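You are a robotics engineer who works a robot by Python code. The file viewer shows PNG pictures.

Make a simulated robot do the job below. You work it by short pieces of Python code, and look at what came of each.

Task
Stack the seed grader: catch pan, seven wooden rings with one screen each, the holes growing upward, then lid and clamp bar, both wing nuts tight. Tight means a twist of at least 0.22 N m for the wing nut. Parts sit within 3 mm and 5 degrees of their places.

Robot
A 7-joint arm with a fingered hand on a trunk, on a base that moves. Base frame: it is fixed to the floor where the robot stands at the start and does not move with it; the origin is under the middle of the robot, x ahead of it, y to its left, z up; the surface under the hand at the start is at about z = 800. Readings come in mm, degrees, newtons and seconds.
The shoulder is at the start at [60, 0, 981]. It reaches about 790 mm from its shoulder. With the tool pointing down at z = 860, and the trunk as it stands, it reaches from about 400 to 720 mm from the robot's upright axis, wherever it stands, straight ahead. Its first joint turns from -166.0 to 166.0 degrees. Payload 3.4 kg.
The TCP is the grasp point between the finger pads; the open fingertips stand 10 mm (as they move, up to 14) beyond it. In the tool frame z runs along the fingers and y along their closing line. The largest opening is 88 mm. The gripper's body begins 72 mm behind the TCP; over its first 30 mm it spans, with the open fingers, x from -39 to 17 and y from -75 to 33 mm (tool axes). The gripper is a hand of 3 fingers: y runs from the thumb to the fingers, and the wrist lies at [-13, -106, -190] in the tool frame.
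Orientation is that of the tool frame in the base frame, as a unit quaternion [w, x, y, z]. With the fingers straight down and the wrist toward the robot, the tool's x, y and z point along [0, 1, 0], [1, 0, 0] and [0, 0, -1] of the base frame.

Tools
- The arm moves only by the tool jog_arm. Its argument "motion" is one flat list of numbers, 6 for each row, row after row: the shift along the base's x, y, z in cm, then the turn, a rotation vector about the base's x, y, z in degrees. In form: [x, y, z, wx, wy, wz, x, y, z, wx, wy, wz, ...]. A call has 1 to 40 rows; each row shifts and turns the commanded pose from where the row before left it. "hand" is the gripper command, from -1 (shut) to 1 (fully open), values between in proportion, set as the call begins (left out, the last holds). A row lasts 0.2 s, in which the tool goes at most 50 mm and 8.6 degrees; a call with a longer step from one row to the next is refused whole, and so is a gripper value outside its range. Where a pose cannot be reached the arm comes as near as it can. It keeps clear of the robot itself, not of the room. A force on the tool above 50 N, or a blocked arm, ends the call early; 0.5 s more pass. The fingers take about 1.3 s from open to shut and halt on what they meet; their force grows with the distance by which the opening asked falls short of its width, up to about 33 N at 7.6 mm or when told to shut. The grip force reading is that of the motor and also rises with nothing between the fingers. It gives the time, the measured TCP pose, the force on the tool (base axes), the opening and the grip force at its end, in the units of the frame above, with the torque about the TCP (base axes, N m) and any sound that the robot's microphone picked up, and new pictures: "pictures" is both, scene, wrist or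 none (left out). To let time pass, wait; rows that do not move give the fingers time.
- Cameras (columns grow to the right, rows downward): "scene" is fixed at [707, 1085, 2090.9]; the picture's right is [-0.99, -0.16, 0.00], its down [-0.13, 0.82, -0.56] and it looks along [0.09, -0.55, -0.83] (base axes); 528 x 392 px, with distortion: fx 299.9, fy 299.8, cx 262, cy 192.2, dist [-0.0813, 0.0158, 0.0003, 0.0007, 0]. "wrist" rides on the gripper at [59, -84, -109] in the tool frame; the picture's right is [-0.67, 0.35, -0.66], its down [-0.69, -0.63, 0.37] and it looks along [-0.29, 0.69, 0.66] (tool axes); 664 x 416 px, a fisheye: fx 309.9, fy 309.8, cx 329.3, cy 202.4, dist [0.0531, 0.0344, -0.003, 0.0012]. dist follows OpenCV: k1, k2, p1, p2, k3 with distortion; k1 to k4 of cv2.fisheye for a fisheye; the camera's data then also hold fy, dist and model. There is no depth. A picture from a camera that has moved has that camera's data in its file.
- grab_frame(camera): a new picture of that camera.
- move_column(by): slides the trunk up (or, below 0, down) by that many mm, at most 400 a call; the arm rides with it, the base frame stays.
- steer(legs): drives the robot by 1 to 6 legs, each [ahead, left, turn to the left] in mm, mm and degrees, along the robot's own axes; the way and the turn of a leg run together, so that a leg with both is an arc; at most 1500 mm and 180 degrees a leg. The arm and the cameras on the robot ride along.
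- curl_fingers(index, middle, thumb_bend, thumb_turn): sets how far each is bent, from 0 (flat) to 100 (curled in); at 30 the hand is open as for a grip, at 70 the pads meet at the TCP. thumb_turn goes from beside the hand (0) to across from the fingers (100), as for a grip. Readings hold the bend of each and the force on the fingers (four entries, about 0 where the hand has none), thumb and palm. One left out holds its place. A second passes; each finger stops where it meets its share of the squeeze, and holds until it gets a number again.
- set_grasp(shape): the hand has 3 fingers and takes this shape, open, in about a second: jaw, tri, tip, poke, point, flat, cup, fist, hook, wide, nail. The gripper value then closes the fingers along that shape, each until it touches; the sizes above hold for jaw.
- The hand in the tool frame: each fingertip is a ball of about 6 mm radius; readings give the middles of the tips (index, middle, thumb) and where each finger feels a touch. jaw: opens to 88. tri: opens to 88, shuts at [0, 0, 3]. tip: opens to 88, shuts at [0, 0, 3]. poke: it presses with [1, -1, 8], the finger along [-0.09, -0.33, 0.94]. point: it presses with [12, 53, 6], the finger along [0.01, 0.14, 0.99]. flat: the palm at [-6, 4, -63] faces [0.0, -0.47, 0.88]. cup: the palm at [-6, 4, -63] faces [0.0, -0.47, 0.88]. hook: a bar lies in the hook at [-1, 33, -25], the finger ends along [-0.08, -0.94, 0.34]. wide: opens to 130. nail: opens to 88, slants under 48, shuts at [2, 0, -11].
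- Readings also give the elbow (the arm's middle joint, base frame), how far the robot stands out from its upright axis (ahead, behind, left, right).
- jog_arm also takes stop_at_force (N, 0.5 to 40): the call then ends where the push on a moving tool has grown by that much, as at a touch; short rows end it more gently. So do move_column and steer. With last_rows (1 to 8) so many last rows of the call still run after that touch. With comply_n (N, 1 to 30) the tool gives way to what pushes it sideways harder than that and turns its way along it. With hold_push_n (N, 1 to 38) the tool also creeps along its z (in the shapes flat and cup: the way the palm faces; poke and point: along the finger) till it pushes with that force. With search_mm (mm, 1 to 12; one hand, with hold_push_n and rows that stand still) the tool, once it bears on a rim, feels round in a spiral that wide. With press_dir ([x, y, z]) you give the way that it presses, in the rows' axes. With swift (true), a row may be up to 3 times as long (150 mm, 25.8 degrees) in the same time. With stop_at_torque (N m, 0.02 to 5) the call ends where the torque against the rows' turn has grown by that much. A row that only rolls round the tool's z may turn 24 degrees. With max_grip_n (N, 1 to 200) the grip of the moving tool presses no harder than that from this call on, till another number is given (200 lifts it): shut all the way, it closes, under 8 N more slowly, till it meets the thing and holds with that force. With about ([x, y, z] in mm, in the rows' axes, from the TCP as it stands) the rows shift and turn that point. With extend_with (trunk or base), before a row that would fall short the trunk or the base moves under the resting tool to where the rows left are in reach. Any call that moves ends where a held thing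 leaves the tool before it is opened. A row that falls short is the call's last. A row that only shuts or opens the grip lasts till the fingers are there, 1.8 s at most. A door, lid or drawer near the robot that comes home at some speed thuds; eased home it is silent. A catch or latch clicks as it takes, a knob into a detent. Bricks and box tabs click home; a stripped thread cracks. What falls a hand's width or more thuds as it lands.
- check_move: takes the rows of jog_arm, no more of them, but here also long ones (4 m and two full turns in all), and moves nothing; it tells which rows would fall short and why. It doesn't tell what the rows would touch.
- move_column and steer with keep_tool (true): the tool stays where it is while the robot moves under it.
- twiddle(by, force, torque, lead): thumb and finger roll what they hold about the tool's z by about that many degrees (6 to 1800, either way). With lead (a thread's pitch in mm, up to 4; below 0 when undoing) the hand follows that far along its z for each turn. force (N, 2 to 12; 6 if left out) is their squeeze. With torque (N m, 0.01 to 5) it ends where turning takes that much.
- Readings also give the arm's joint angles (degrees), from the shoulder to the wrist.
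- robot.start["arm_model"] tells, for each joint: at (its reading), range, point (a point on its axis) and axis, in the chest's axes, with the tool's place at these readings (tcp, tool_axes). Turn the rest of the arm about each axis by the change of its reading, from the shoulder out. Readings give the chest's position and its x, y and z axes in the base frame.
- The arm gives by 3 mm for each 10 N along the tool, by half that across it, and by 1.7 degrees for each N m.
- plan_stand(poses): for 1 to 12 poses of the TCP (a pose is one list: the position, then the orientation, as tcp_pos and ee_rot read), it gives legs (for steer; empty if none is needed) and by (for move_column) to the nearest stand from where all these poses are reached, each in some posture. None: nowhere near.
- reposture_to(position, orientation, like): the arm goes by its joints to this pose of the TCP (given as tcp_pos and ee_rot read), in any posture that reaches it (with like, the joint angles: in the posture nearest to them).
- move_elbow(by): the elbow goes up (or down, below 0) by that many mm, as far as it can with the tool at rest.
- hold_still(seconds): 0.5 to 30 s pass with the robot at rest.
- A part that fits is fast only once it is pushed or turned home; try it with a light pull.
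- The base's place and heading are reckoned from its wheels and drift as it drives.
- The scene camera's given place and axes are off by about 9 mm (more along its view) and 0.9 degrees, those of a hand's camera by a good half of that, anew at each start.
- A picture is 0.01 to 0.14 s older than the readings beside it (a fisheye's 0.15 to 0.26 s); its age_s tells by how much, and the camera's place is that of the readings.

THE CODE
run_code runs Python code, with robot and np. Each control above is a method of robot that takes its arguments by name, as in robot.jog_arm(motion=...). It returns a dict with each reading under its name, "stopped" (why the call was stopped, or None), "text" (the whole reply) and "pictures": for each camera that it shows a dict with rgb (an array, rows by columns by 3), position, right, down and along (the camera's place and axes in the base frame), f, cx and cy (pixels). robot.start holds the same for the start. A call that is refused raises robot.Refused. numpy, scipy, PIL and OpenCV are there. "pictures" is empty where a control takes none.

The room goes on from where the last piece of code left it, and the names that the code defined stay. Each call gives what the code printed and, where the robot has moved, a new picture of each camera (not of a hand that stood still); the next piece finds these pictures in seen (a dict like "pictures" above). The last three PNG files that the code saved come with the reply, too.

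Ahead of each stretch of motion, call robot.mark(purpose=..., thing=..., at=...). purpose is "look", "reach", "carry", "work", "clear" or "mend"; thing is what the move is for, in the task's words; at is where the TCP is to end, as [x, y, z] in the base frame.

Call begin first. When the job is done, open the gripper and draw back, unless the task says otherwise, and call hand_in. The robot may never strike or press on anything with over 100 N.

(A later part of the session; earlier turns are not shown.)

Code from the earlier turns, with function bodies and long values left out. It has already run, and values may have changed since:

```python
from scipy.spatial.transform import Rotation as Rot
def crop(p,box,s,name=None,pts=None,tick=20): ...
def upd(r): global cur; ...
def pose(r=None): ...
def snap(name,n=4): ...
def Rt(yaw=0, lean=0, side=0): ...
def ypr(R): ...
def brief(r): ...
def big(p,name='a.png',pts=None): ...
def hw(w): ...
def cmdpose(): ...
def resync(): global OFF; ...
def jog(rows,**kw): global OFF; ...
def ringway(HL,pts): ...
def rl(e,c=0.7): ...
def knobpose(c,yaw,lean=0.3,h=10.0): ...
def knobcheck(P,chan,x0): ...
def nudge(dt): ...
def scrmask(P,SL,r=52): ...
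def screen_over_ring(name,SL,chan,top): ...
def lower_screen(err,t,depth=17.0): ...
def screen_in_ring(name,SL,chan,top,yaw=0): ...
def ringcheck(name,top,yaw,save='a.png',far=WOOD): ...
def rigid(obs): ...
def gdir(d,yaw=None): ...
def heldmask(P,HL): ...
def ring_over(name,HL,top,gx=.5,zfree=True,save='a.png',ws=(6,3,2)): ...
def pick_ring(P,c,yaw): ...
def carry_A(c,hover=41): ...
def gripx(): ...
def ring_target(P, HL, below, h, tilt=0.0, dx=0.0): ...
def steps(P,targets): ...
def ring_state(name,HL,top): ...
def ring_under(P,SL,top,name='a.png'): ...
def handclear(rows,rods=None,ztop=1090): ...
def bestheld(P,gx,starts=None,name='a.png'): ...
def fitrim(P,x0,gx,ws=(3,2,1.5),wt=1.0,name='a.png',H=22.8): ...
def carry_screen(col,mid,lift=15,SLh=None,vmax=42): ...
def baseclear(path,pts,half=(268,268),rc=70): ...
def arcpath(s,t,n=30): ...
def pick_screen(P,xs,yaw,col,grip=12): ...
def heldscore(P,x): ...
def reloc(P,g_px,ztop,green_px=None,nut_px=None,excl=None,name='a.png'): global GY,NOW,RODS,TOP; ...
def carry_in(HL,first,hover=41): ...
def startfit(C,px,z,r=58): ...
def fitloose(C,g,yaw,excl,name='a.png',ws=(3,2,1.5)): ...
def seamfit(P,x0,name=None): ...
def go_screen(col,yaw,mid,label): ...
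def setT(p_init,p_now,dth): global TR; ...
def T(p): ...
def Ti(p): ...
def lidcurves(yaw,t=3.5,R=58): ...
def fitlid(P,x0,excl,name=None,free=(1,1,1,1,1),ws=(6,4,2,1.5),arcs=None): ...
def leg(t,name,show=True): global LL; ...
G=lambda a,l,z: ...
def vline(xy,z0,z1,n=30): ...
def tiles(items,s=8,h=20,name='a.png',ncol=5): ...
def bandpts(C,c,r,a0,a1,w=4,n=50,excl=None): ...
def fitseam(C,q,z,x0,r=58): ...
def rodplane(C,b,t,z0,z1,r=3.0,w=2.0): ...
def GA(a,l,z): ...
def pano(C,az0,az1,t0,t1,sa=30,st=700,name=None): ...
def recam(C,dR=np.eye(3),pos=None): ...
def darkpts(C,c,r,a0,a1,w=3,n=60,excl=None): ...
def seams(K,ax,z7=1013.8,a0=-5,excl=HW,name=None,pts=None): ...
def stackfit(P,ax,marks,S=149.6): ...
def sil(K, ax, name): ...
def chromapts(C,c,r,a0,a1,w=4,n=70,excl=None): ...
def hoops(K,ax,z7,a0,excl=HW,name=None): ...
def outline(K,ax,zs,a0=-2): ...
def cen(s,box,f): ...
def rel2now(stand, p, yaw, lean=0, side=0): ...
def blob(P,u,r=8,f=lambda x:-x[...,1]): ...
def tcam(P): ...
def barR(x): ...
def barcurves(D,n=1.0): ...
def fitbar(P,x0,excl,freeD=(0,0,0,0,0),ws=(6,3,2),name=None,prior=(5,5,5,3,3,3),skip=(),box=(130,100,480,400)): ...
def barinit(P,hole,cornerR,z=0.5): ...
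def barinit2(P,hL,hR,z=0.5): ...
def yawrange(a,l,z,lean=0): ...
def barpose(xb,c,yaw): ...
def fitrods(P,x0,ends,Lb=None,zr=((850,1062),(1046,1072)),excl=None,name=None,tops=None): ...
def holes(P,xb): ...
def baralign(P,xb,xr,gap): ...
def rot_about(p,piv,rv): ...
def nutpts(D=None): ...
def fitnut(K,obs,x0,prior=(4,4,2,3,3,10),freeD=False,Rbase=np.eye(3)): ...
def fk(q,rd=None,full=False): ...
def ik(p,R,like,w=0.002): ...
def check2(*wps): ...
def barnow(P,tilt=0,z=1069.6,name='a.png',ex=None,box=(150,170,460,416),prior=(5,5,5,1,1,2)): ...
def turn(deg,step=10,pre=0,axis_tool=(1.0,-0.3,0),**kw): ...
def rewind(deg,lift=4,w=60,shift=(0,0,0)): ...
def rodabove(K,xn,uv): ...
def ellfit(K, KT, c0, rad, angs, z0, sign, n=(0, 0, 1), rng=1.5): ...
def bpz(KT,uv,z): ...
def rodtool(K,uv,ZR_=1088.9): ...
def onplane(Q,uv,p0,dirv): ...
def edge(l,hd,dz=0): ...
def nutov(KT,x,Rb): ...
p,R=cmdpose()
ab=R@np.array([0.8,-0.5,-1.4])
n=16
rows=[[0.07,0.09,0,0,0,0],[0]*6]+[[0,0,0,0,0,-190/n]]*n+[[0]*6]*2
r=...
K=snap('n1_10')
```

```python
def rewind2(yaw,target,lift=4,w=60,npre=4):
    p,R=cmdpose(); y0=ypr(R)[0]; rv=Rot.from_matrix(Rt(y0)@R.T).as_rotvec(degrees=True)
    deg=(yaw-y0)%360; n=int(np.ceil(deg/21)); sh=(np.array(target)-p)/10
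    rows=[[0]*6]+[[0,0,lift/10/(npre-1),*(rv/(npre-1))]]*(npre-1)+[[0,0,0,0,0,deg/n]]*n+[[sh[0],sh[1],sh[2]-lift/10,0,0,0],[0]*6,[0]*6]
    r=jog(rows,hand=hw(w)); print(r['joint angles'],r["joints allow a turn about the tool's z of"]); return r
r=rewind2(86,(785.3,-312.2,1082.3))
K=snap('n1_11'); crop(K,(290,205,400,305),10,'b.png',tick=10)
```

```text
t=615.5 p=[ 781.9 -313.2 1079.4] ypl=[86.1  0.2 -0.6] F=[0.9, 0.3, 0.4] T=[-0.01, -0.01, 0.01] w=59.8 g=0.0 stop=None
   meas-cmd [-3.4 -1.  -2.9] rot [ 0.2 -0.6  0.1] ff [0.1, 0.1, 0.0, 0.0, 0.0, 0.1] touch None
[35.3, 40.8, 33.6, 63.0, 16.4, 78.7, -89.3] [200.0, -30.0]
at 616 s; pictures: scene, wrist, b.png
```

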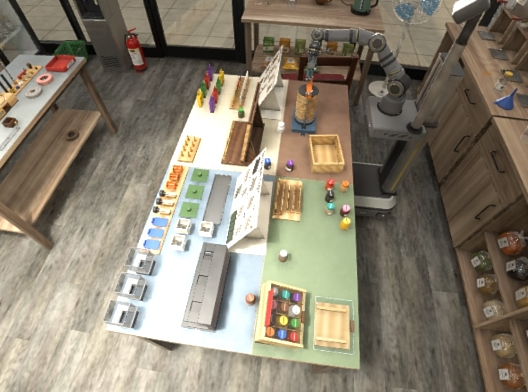

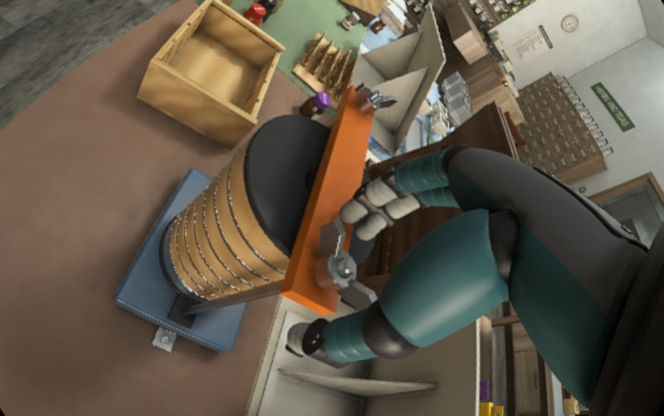

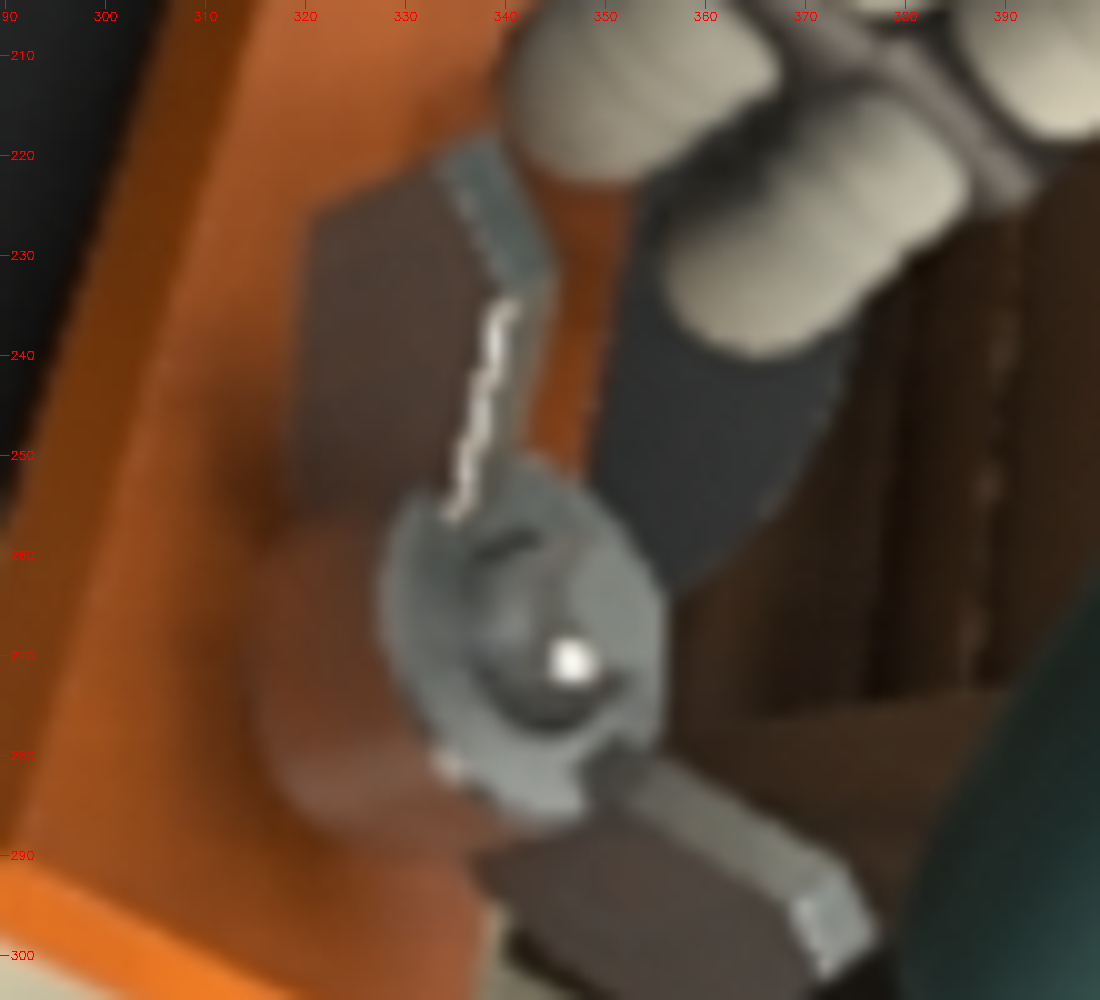

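```python
def stroke(K,uv,deg,zt,grip=16,hubxy=(0.2,-0.5),tq=0.14,step=12,nclose=8,push=2):
    T_=rodtool(K,uv); p,R=pose()
    d=R@np.array([T_[0]-hubxy[0],T_[1]-hubxy[1],0]); d[2]=zt-p[2]; print('shift',d)
    r=jog([[*(d/10),0,0,0]]+[[0]*6]*nclose,hand=-1,max_grip_n=grip)
    print(r['fingertips'],r["joints allow a turn about the tool's z of"]); resync()
    return turn(deg,step=step,hold_push_n=push,stop_at_torque=tq,axis_tool=(*hubxy,0))
r=stroke(K,(351.2,265.2),-195,1081.0)
K=snap('n1_12'); crop(K,(290,200,430,330),6,'b.png',tick=10); print(r["joints allow a turn about the tool's z of"])
```

```text
rod top tool [-1.  -0.8 -9.5] base [ 782.7 -314.1 1088.9]
shift [ 1.2 -0.4  1.6]
t=618.5 p=[ 783.5 -311.6 1079.7] ypl=[86.   0.4 -0.4] F=[-0.1, 1.4, -0.8] T=[0.04, 0.01, 0.0] w=11.2 g=11.6 stop=None
   meas-cmd [-3.   1.  -4.2] rot [ 0.3 -0.5 -0. ] ff [9.0, 4.1, 0.1, 0.0, 9.5, 0.0] touch [[2.9, 8.1, 3.2], [-6.8, 6.0, 3.1], [0.2, -8.5, 2.3]]
[[5.5, 11.2, 3.3], [-9.5, 8.0, 2.4], [-0.2, -12.5, 2.0]] [200.0, -30.0]
t=622.6 p=[ 783.4 -313.5 1079.3] ypl=[-108.8    0.3   -0.2] F=[-2.6, 1.6, 2.4] T=[0.01, 0.03, 0.04] w=9.1 g=15.9 stop=None
  mean [-4.03, 2.68, 2.51] ff [11.8, 3.6, 0.0, 0.1, 15.4, 0.0] tips [[2.6, 10.0, 2.2], [-10.0, 6.9, 2.7], [-1.2, -14.6, 1.6]] q [-11.5, 50.8, -10.4, 41.0, -24.4, 108.0, 117.4]
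    {}
[0.0, -220.0]
at 623 s; pictures: scene, wrist, b.png
```

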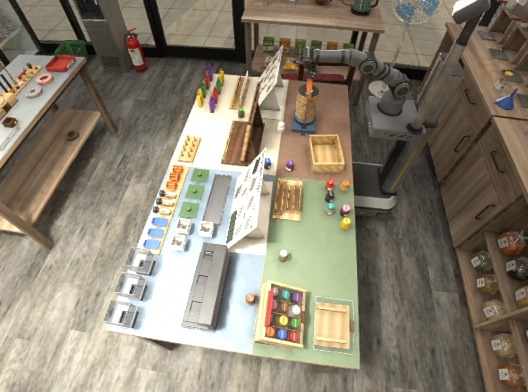

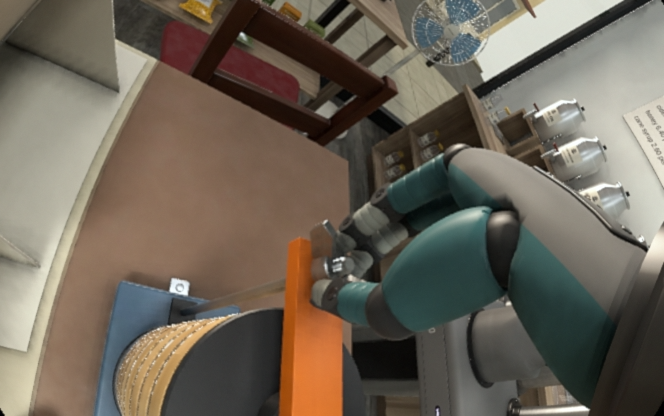

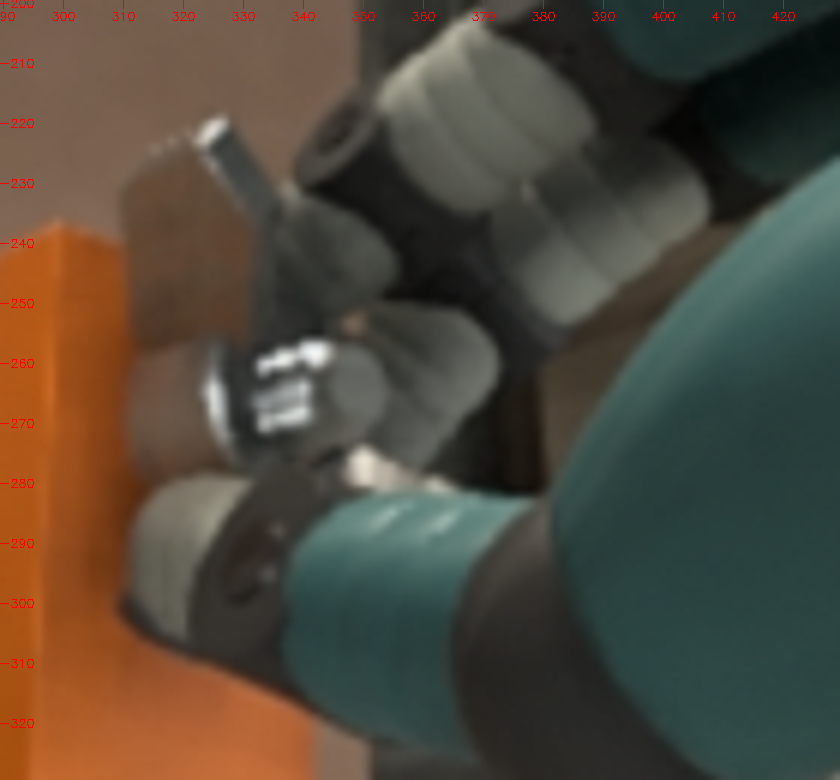

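```python
r=rewind2(84,(783.5,-312.0,1082.5),npre=4)
K=snap('n1_13'); crop(K,(290,205,400,305),10,'b.png',tick=10); crop(K,(330,60,430,140),9,'c.png',tick=10)
```

```text
t=627.4 p=[ 784.9 -313.5 1079. ] ypl=[83.9  0.  -0.2] F=[0.2, 0.6, 0.4] T=[-0.01, 0.01, 0.02] w=61.0 g=0.1 stop=None
   meas-cmd [ 1.4 -1.5 -3.5] rot [-0.  -0.2 -0.1] ff [0.0, 0.0, 0.0, 0.0, 0.1, 0.1] touch None
[31.9, 38.9, 26.9, 63.7, 20.8, 78.1, -89.8] [200.0, -30.0]
at 627 s; pictures: scene, wrist, b.png, c.png
```

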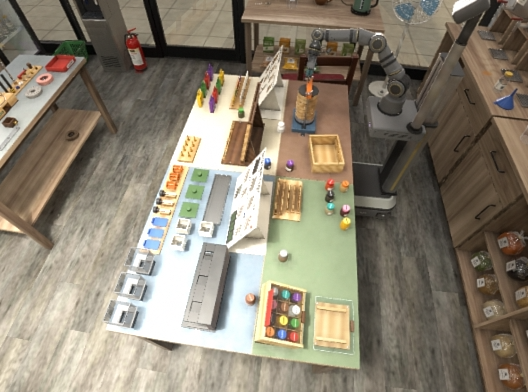

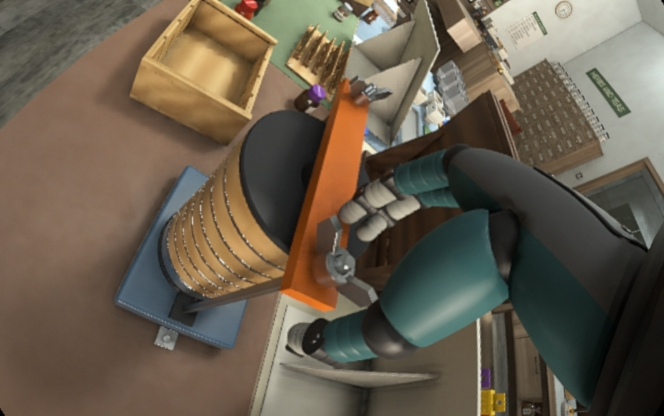

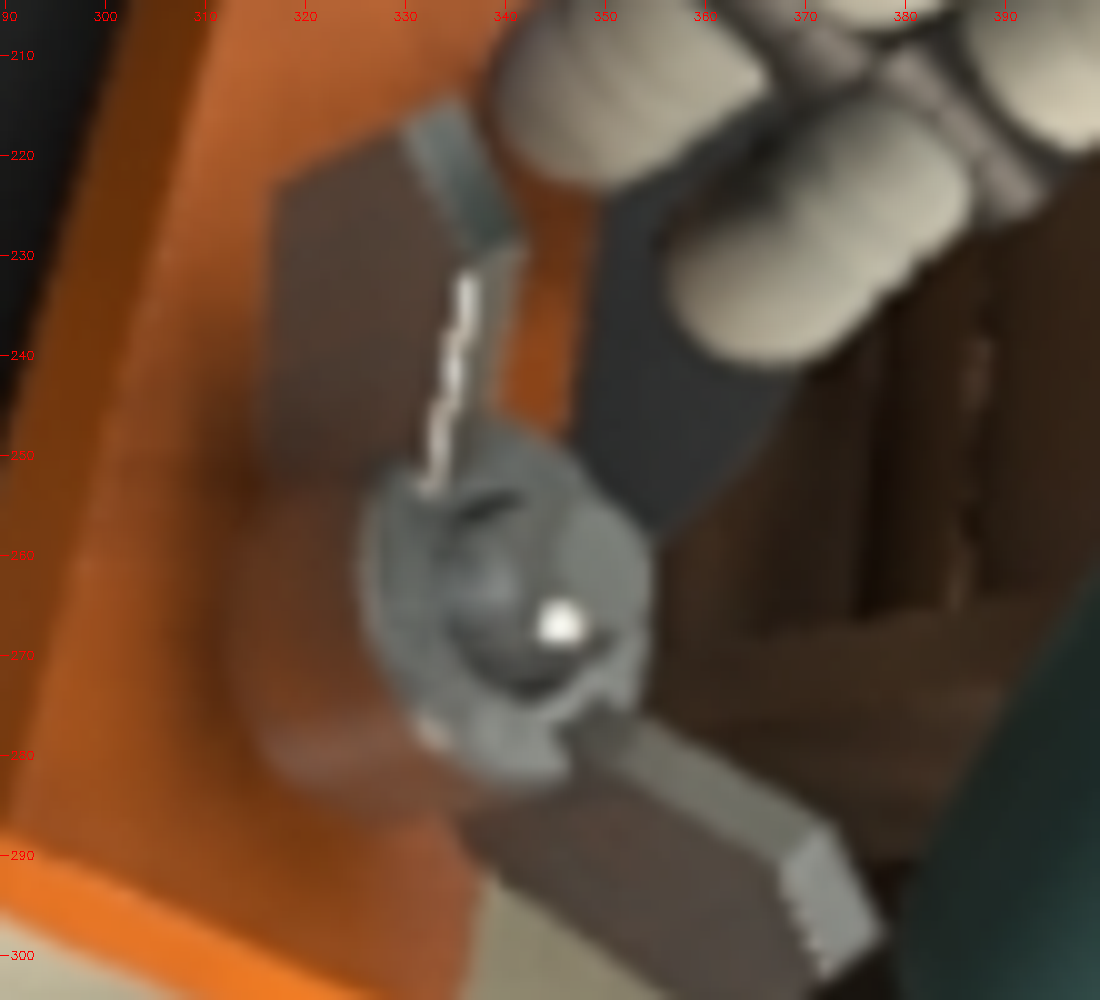

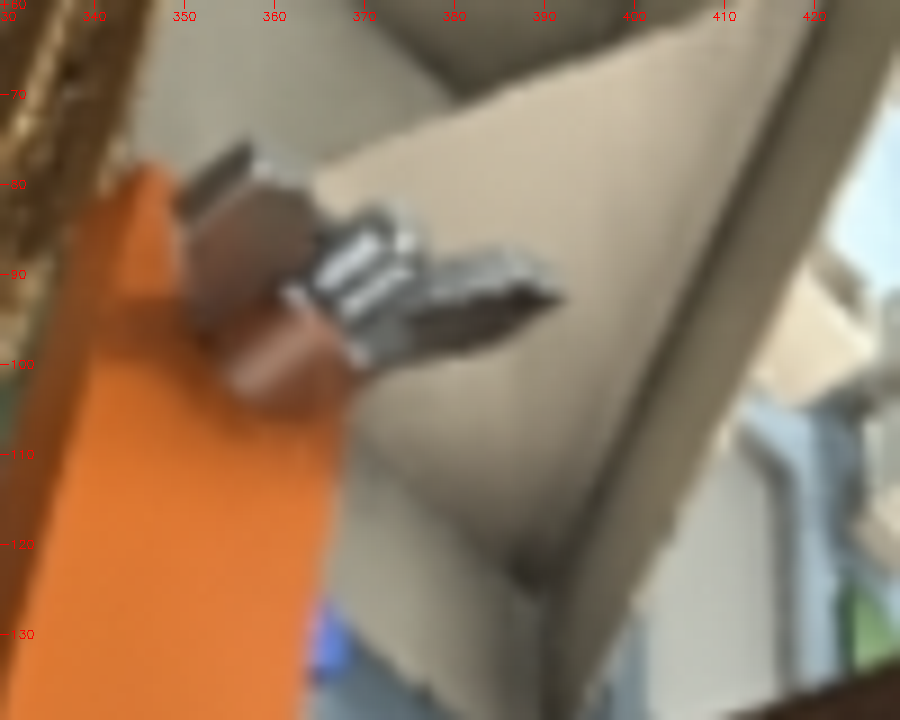

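```python
r=stroke(K,(350.0,261.5),-193,1080.6,nclose=8)
K=snap('n1_14'); crop(K,(290,200,430,330),5,'a.png',tick=10)
if not r['stopped']:
    r=rewind2(84,(783.3,-312.0,1082.5),npre=4)
    K=snap('n1_15'); crop(K,(290,205,400,305),10,'b.png',tick=10); crop(K,(330,60,430,140),9,'c.png',tick=10)
```

```text
rod top tool [ 0.7 -0.1 -9.9] base [ 784.2 -313.5 1088.9]
shift [-0.4  0.4  1.6]
t=629.9 p=[ 783.1 -311.9 1080.9] ypl=[83.9 -0.1 -0.3] F=[1.0, 1.4, -0.4] T=[0.03, 0.01, -0.02] w=8.3 g=13.1 stop=None
   meas-cmd [ 0.  -0.3 -3.2] rot [-0.1 -0.3 -0.1] ff [6.4, 3.9, 0.1, 0.0, 7.4, 0.1] touch [[4.4, 8.3, 4.0], [-6.6, 6.5, 3.6], [0.4, -9.2, 3.3]]
[[5.1, 11.3, 4.2], [-10.4, 8.2, 4.5], [0.2, -12.8, 3.6]] [200.0, -30.0]
t=634.2 p=[ 782.7 -313.9 1079.5] ypl=[-109.    -0.1    0.1] F=[3.7, 1.9, 2.0] T=[-0.02, -0.01, 0.05] w=7.7 g=16.3 stop=None
  mean [2.04, 0.83, 2.94] ff [13.4, 4.3, 0.0, 0.1, 16.6, 0.0] tips [[5.6, 10.0, 3.9], [-10.0, 7.7, 2.7], [-0.7, -14.1, 1.7]] q [-13.0, 50.4, -14.5, 41.7, -21.3, 107.2, 116.8]
    {}
t=639.0 p=[ 783.7 -310.4 1080.6] ypl=[83.9  0.1 -0.3] F=[0.5, 0.1, 0.7] T=[0.03, -0.01, 0.01] w=60.8 g=0.0 stop=None
   meas-cmd [ 0.4  1.6 -1.9] rot [ 0.1 -0.3 -0.1] ff [0.0, 0.0, 0.1, 0.0, 0.0, 0.0] touch None
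[31.0, 38.2, 25.3, 64.4, 22.3, 78.0, -90.4] [200.0, -30.0]
at 639 s; pictures: scene, wrist, a.png, b.png, c.png
```

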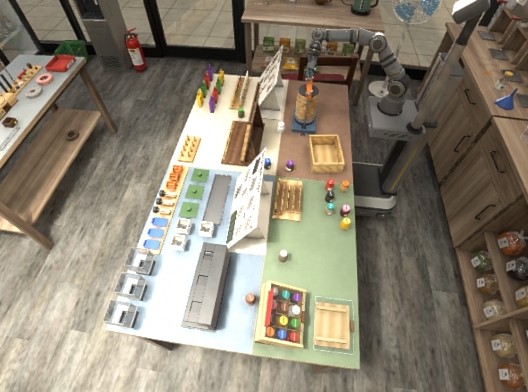

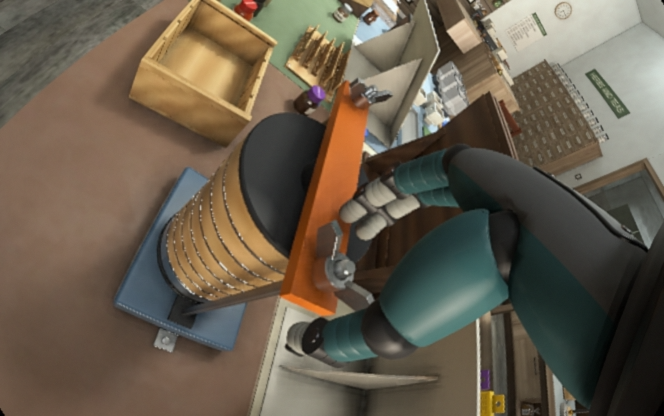

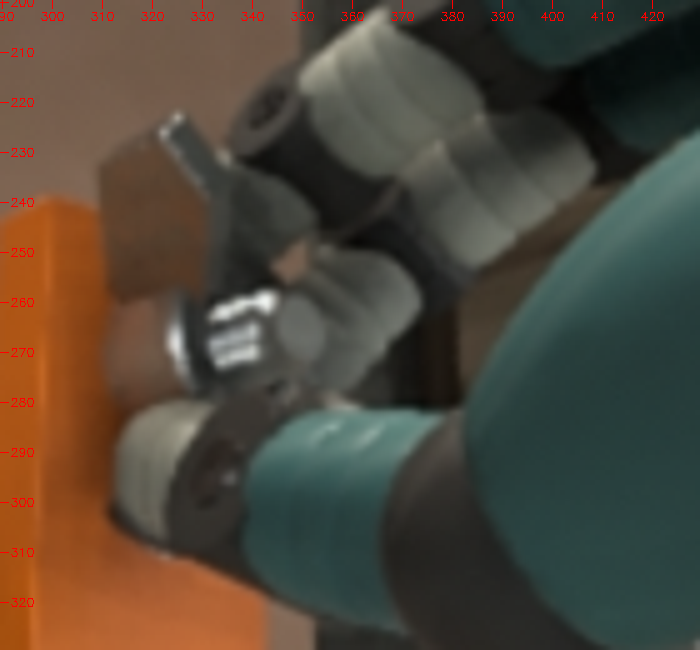

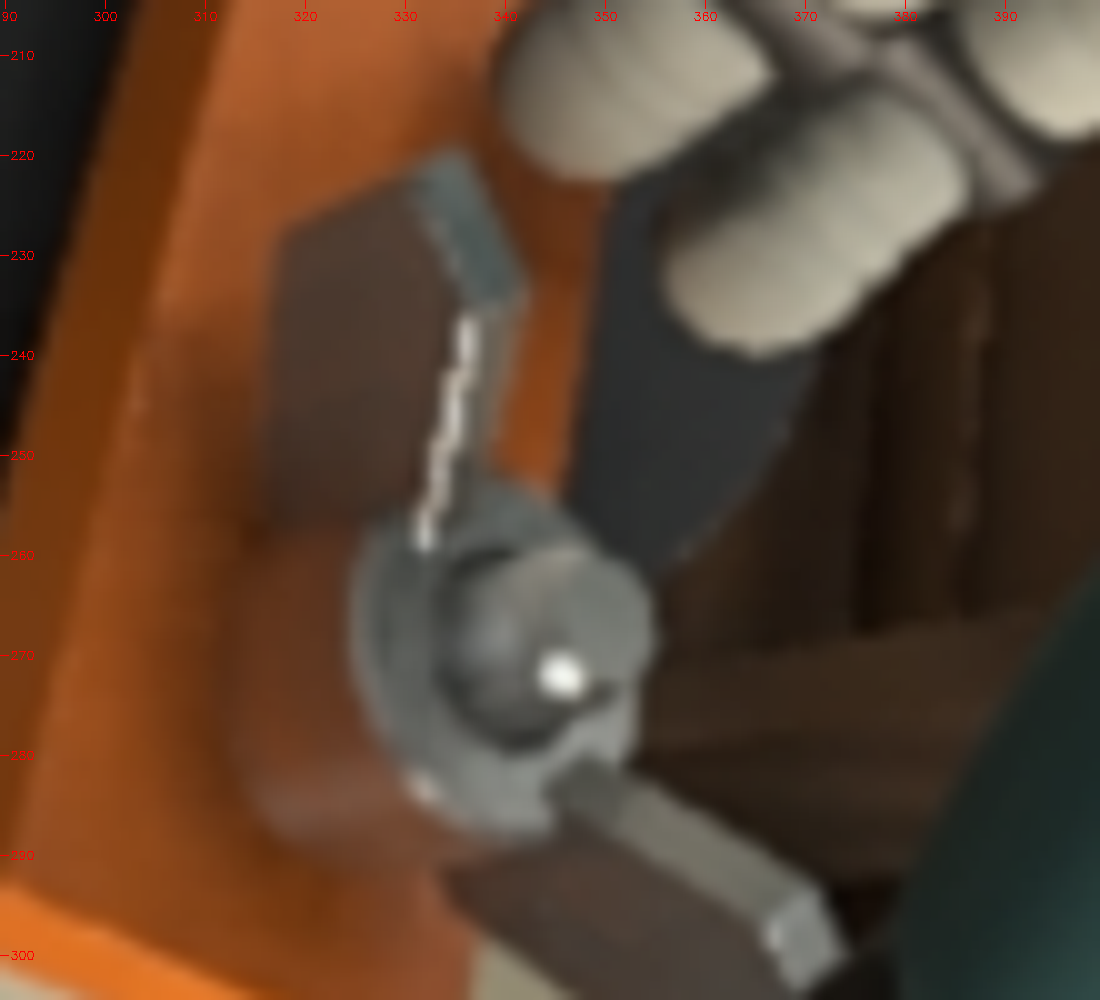

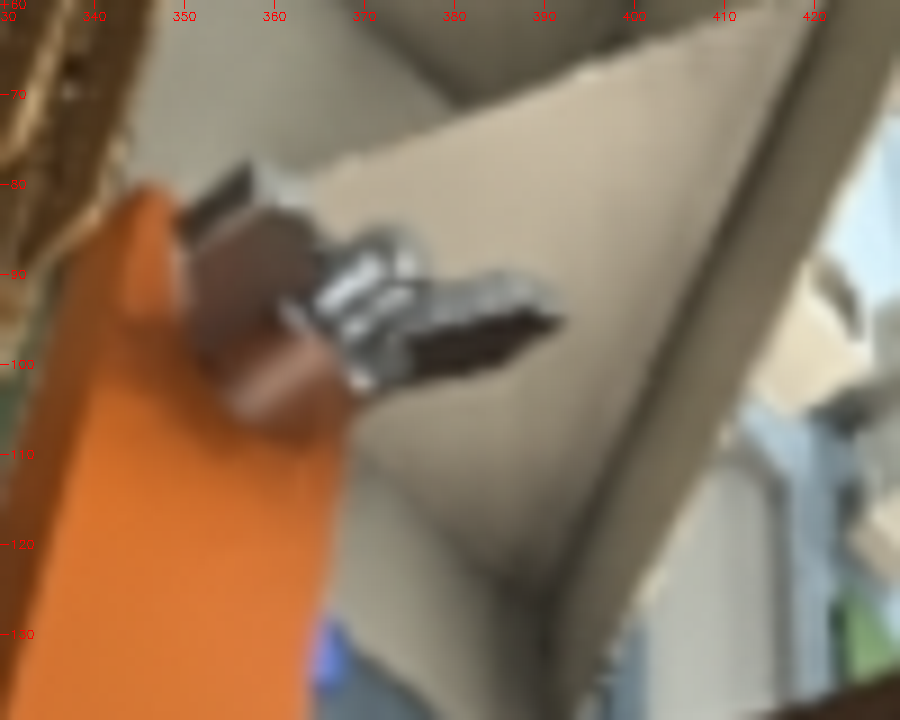

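```python
r=stroke(K,(350.2,266.7),-193,1080.2,nclose=8)
K=snap('n1_16'); crop(K,(290,200,430,330),5,'a.png',tick=10)
if not r['stopped']:
    r=rewind2(84,(783.6,-313.5,1081.8),npre=4)
    K=snap('n1_17'); crop(K,(290,205,400,305),10,'b.png',tick=10); crop(K,(330,60,430,140),9,'c.png',tick=10)
```

```text
rod top tool [-1.6 -0.8 -8.3] base [ 785.2 -311.4 1088.9]
shift [ 1.8 -0.5 -0.4]
t=641.5 p=[ 785.5 -311.2 1081.2] ypl=[83.8  0.1 -0.2] F=[1.5, 0.8, -0.2] T=[0.03, -0.04, 0.01] w=9.3 g=11.6 stop=None
   meas-cmd [ 0.4  1.3 -0.9] rot [ 0.1 -0.2 -0.2] ff [7.8, 2.5, 0.1, 0.1, 8.6, 0.0] touch [[3.6, 8.5, 4.0], [-5.9, 4.7, 2.8], [0.6, -10.2, 2.4]]
[[5.9, 10.6, 4.2], [-9.7, 8.2, 3.7], [0.0, -13.7, 2.2]] [200.0, -30.0]
t=645.8 p=[ 783.7 -312.3 1079.9] ypl=[-109.1    0.2    0.2] F=[-3.5, 1.8, 2.6] T=[-0.01, -0.01, 0.02] w=8.2 g=15.7 stop=None
  mean [-4.24, 1.27, 2.19] ff [13.0, 5.6, 0.0, 0.1, 16.3, 0.1] tips [[3.4, 11.7, 4.3], [-10.1, 6.8, 2.7], [-1.8, -12.6, 1.7]] q [-13.8, 51.3, -16.7, 40.6, -19.9, 107.5, 116.0]
    {}
t=650.5 p=[ 785.3 -313.2 1079.6] ypl=[84.2 -0.2 -0.6] F=[0.5, 0.3, 0.2] T=[-0.01, 0.0, 0.01] w=61.1 g=0.0 stop=None
   meas-cmd [ 1.7  0.3 -2.2] rot [-0.3 -0.6  0.2] ff [0.0, 0.1, 0.0, 0.0, 0.0, 0.1] touch None
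[28.2, 37.9, 20.5, 63.6, 24.8, 78.8, -92.0] [200.0, -30.0]
at 651 s; pictures: scene, wrist, a.png, b.png, c.png
```

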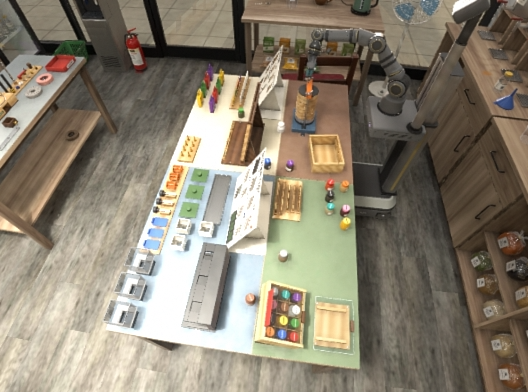

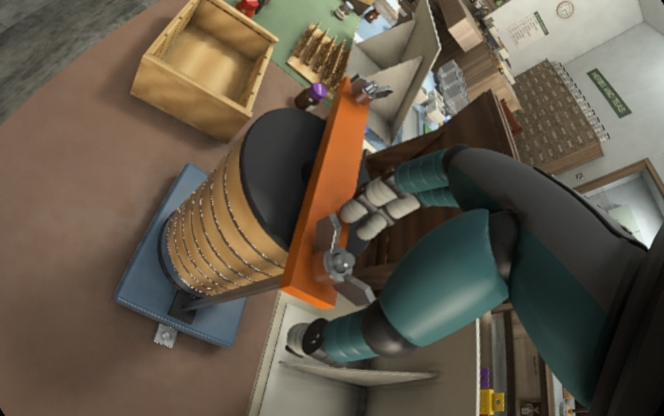

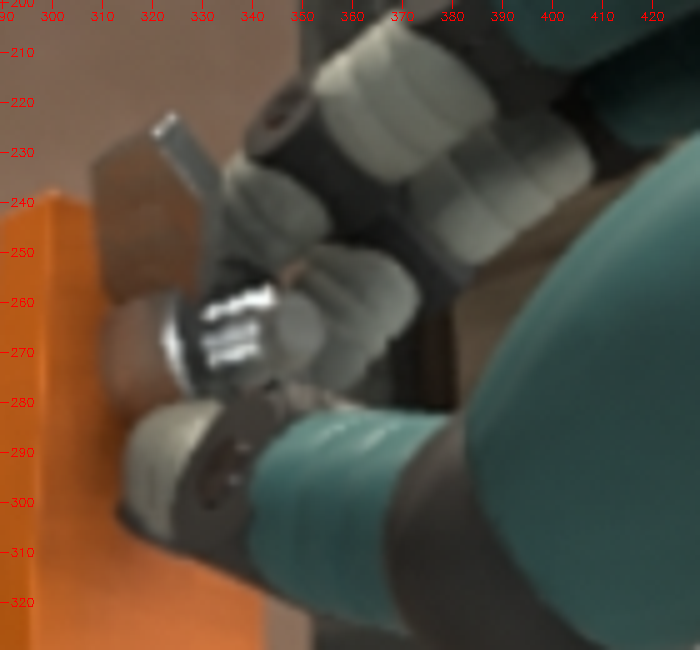

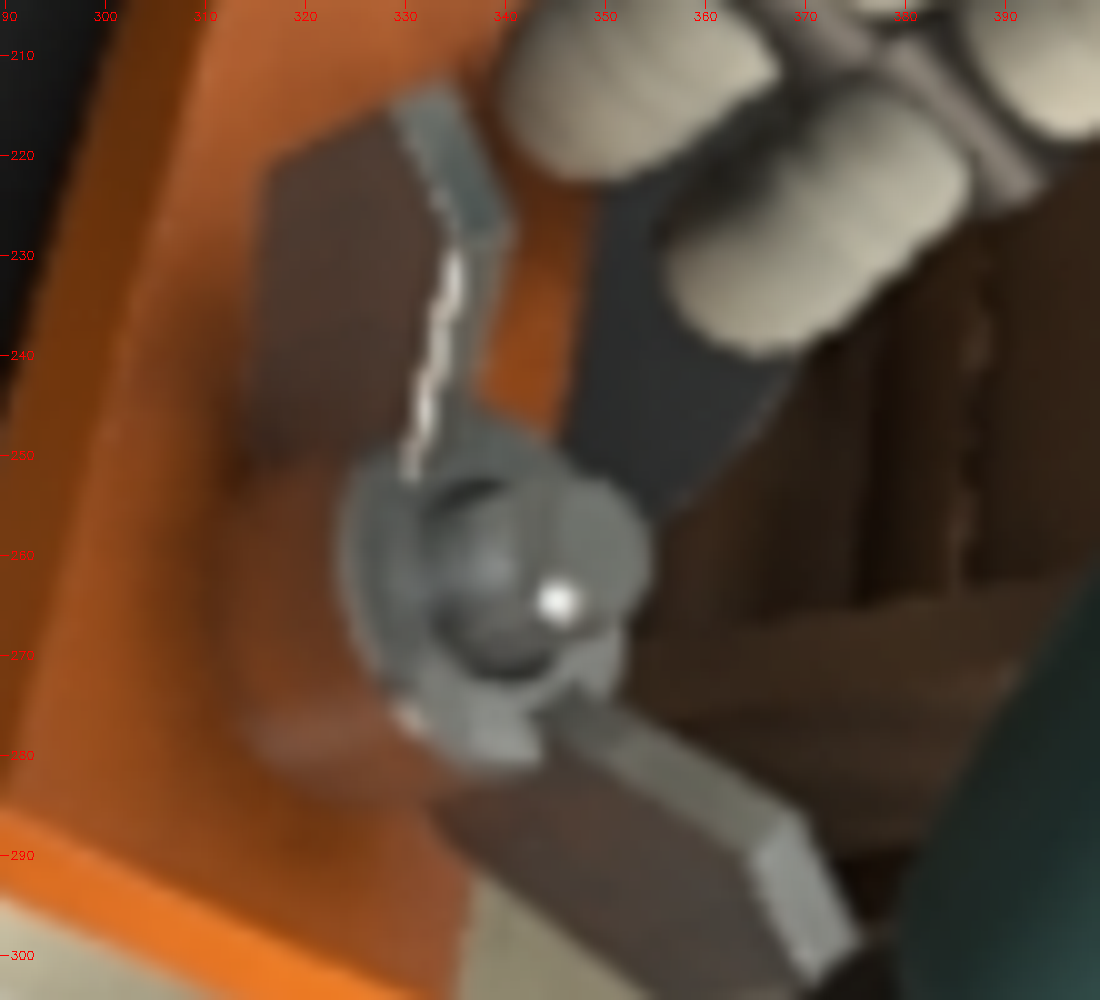

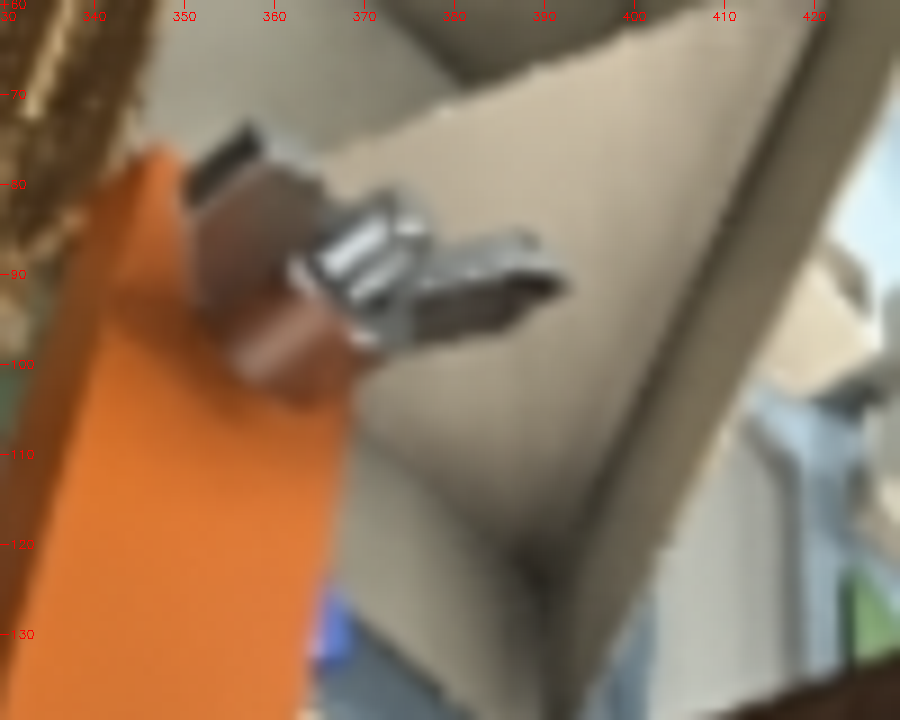

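```python
r=stroke(K,(349.8,259.3),-193,1079.6,nclose=8,grip=18)
K=snap('n1_18'); crop(K,(290,200,430,330),5,'a.png',tick=10)
if not r['stopped']:
    r=rewind2(84,(783.3,-313.0,1081.5),npre=4)
    K=snap('n1_19'); crop(K,(290,205,400,305),10,'b.png',tick=10); crop(K,(330,60,430,140),9,'c.png',tick=10)
```

```text
rod top tool [ 0.8  1.2 -9.3] base [ 784.5 -311.8 1088.9]
shift [-0.4  1.8  0. ]
t=653.0 p=[ 784.9 -312.2 1078.3] ypl=[84.  -0.2 -0.6] F=[-0.3, 1.2, 0.3] T=[-0.02, -0.02, 0.0] w=10.7 g=12.0 stop=None
   meas-cmd [ 1.7 -0.5 -3.5] rot [-0.3 -0.6  0. ] ff [7.3, 2.8, 0.0, 0.0, 8.8, 0.1] touch [[4.1, 8.3, 2.4], [-6.1, 5.9, 2.7], [-0.7, -8.8, 1.9]]
[[6.4, 11.4, 2.9], [-10.6, 7.5, 2.8], [-0.6, -13.2, 3.0]] [200.0, -30.0]
t=657.1 p=[ 783.5 -312.6 1077.1] ypl=[-108.9   -0.1   -0.4] F=[-1.9, 1.6, 1.5] T=[0.0, -0.02, 0.0] w=8.7 g=18.2 stop=None
  mean [-3.49, 1.96, 2.23] ff [11.0, 4.4, 0.1, 0.0, 16.0, 0.0] tips [[8.1, 9.4, 2.7], [-9.3, 7.9, 2.8], [-2.9, -12.7, 1.5]] q [-15.2, 51.5, -20.4, 41.2, -17.1, 106.9, 114.9]
    {}
t=662.1 p=[ 785.  -314.4 1079.6] ypl=[84.   0.1 -0.1] F=[-0.7, -0.2, 0.0] T=[-0.03, 0.02, 0.0] w=59.9 g=0.0 stop=None
   meas-cmd [ 1.7 -1.4 -1.9] rot [ 0.1 -0.1  0. ] ff [0.0, 0.0, 0.1, 0.0, 0.0, 0.0] touch None
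[29.1, 38.2, 21.7, 63.5, 24.3, 79.1, -91.4] [200.0, -30.0]
at 662 s; pictures: scene, wrist, a.png, b.png, c.png
```

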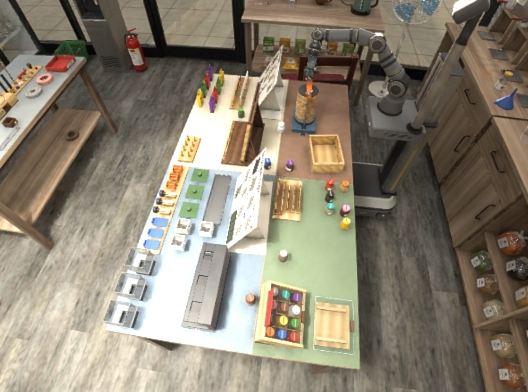

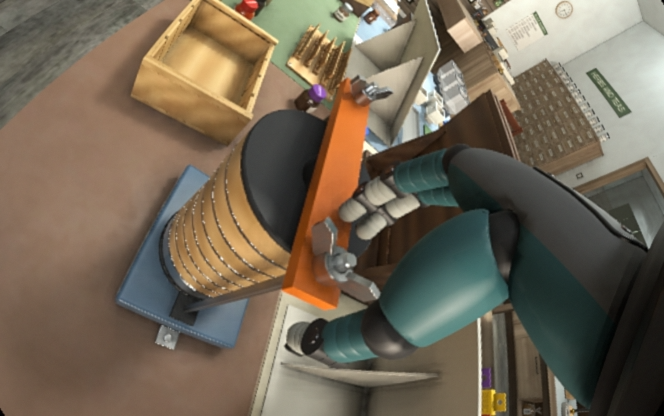

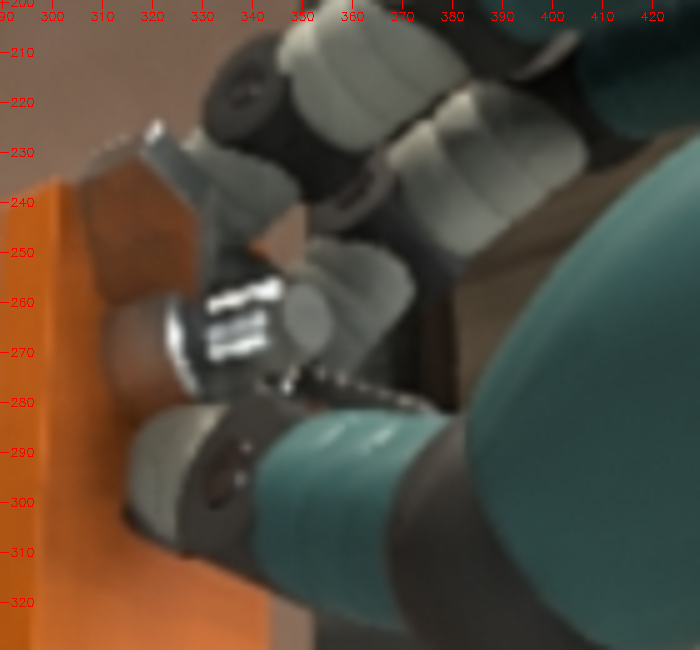

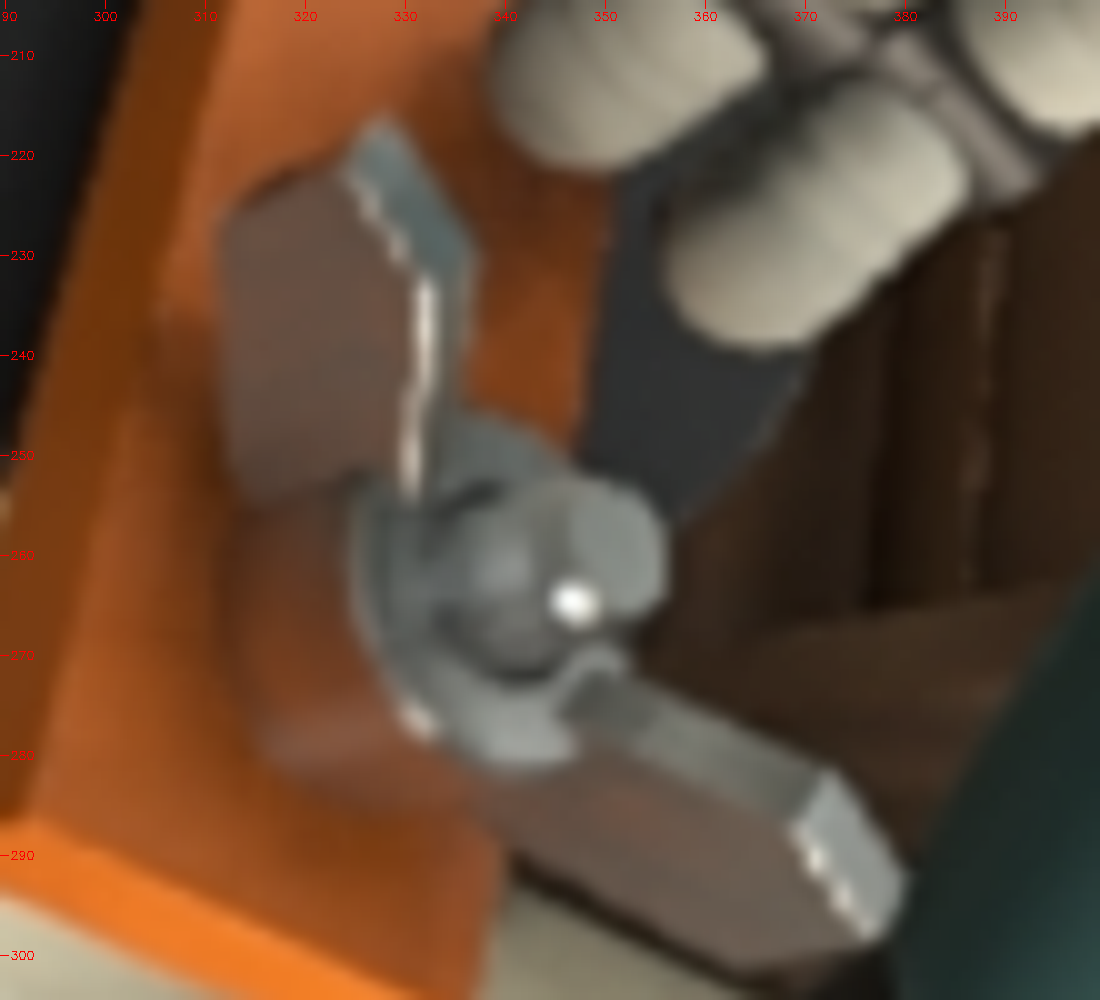

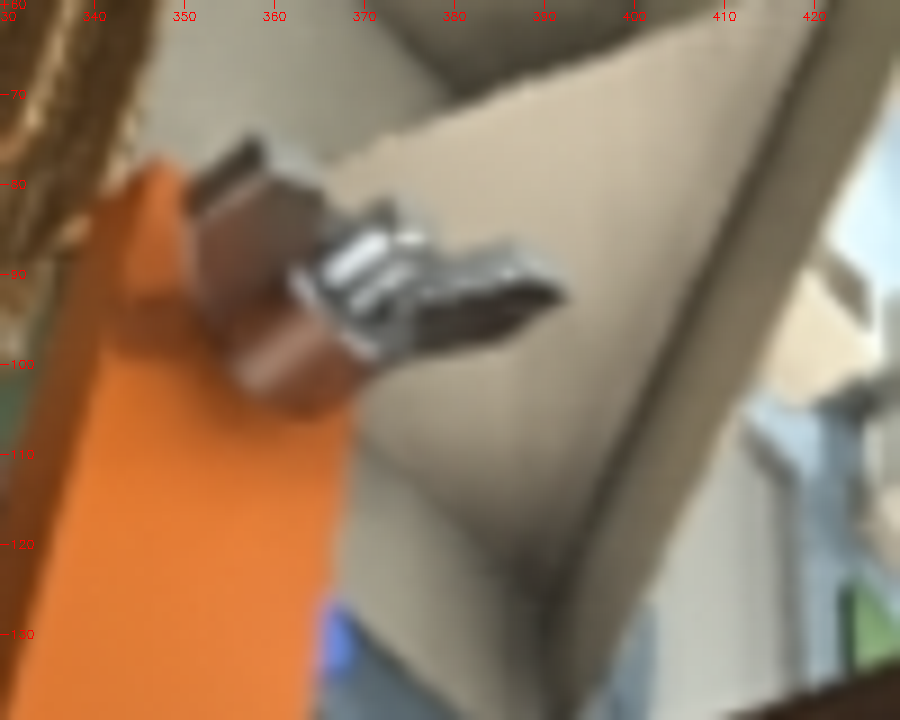

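```python
r=stroke(K,(351.3,259.3),-193,1080.0,nclose=8,grip=18)
K=snap('n1_20'); crop(K,(290,200,430,330),5,'a.png',tick=10)
if not r['stopped']:
    r=rewind2(84,(783.0,-312.6,1081.5),npre=4)
    K=snap('n1_21'); crop(K,(280,205,400,315),9,'b.png',tick=10); crop(K,(330,60,430,140),9,'c.png',tick=10)
```

```text
rod top tool [ 0.1  1.9 -9.3] base [ 785.1 -312.6 1088.9]
shift [0.4 2.3 0.4]
t=664.6 p=[ 783.  -312.5 1080.8] ypl=[83.9  0.1  0. ] F=[-0.4, 1.6, -0.1] T=[0.04, 0.0, -0.01] w=10.3 g=15.8 stop=None
   meas-cmd [-0.7 -1.8 -1.1] rot [ 0.1 -0.  -0.1] ff [8.7, 4.2, 0.2, 0.0, 10.5, 0.0] touch [[3.7, 6.8, 3.5], [-7.0, 5.7, 3.2], [0.6, -8.7, 2.3]]
[[5.8, 9.1, 4.6], [-8.6, 9.3, 3.1], [1.3, -13.5, 2.3]] [200.0, -30.0]
t=668.7 p=[ 788.2 -315.2 1077.9] ypl=[-109.     0.     0.5] F=[11.5, -0.8, 3.1] T=[-0.03, -0.02, -0.01] w=9.1 g=17.6 stop=None
  mean [12.17, -0.88, 3.68] ff [17.8, 8.4, 0.0, 0.1, 16.5, 0.0] tips [[5.1, 5.1, 3.0], [-8.6, 9.3, 3.1], [0.2, -12.8, 1.9]] q [-14.5, 51.4, -18.9, 40.8, -18.4, 106.7, 115.6]
    {}
t=673.4 p=[ 777.1 -310.6 1079.2] ypl=[84.  -0.2 -0.6] F=[0.4, -0.2, -0.2] T=[-0.02, 0.01, 0.0] w=58.1 g=0.0 stop=None
   meas-cmd [-5.9  2.  -2.3] rot [-0.3 -0.6  0. ] ff [0.1, 0.1, 0.0, 0.0, 0.1, 0.0] touch None
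[27.6, 35.4, 18.9, 67.4, 26.7, 77.7, -93.1] [200.0, -30.0]
at 673 s; pictures: scene, wrist, a.png, b.png, c.png
```

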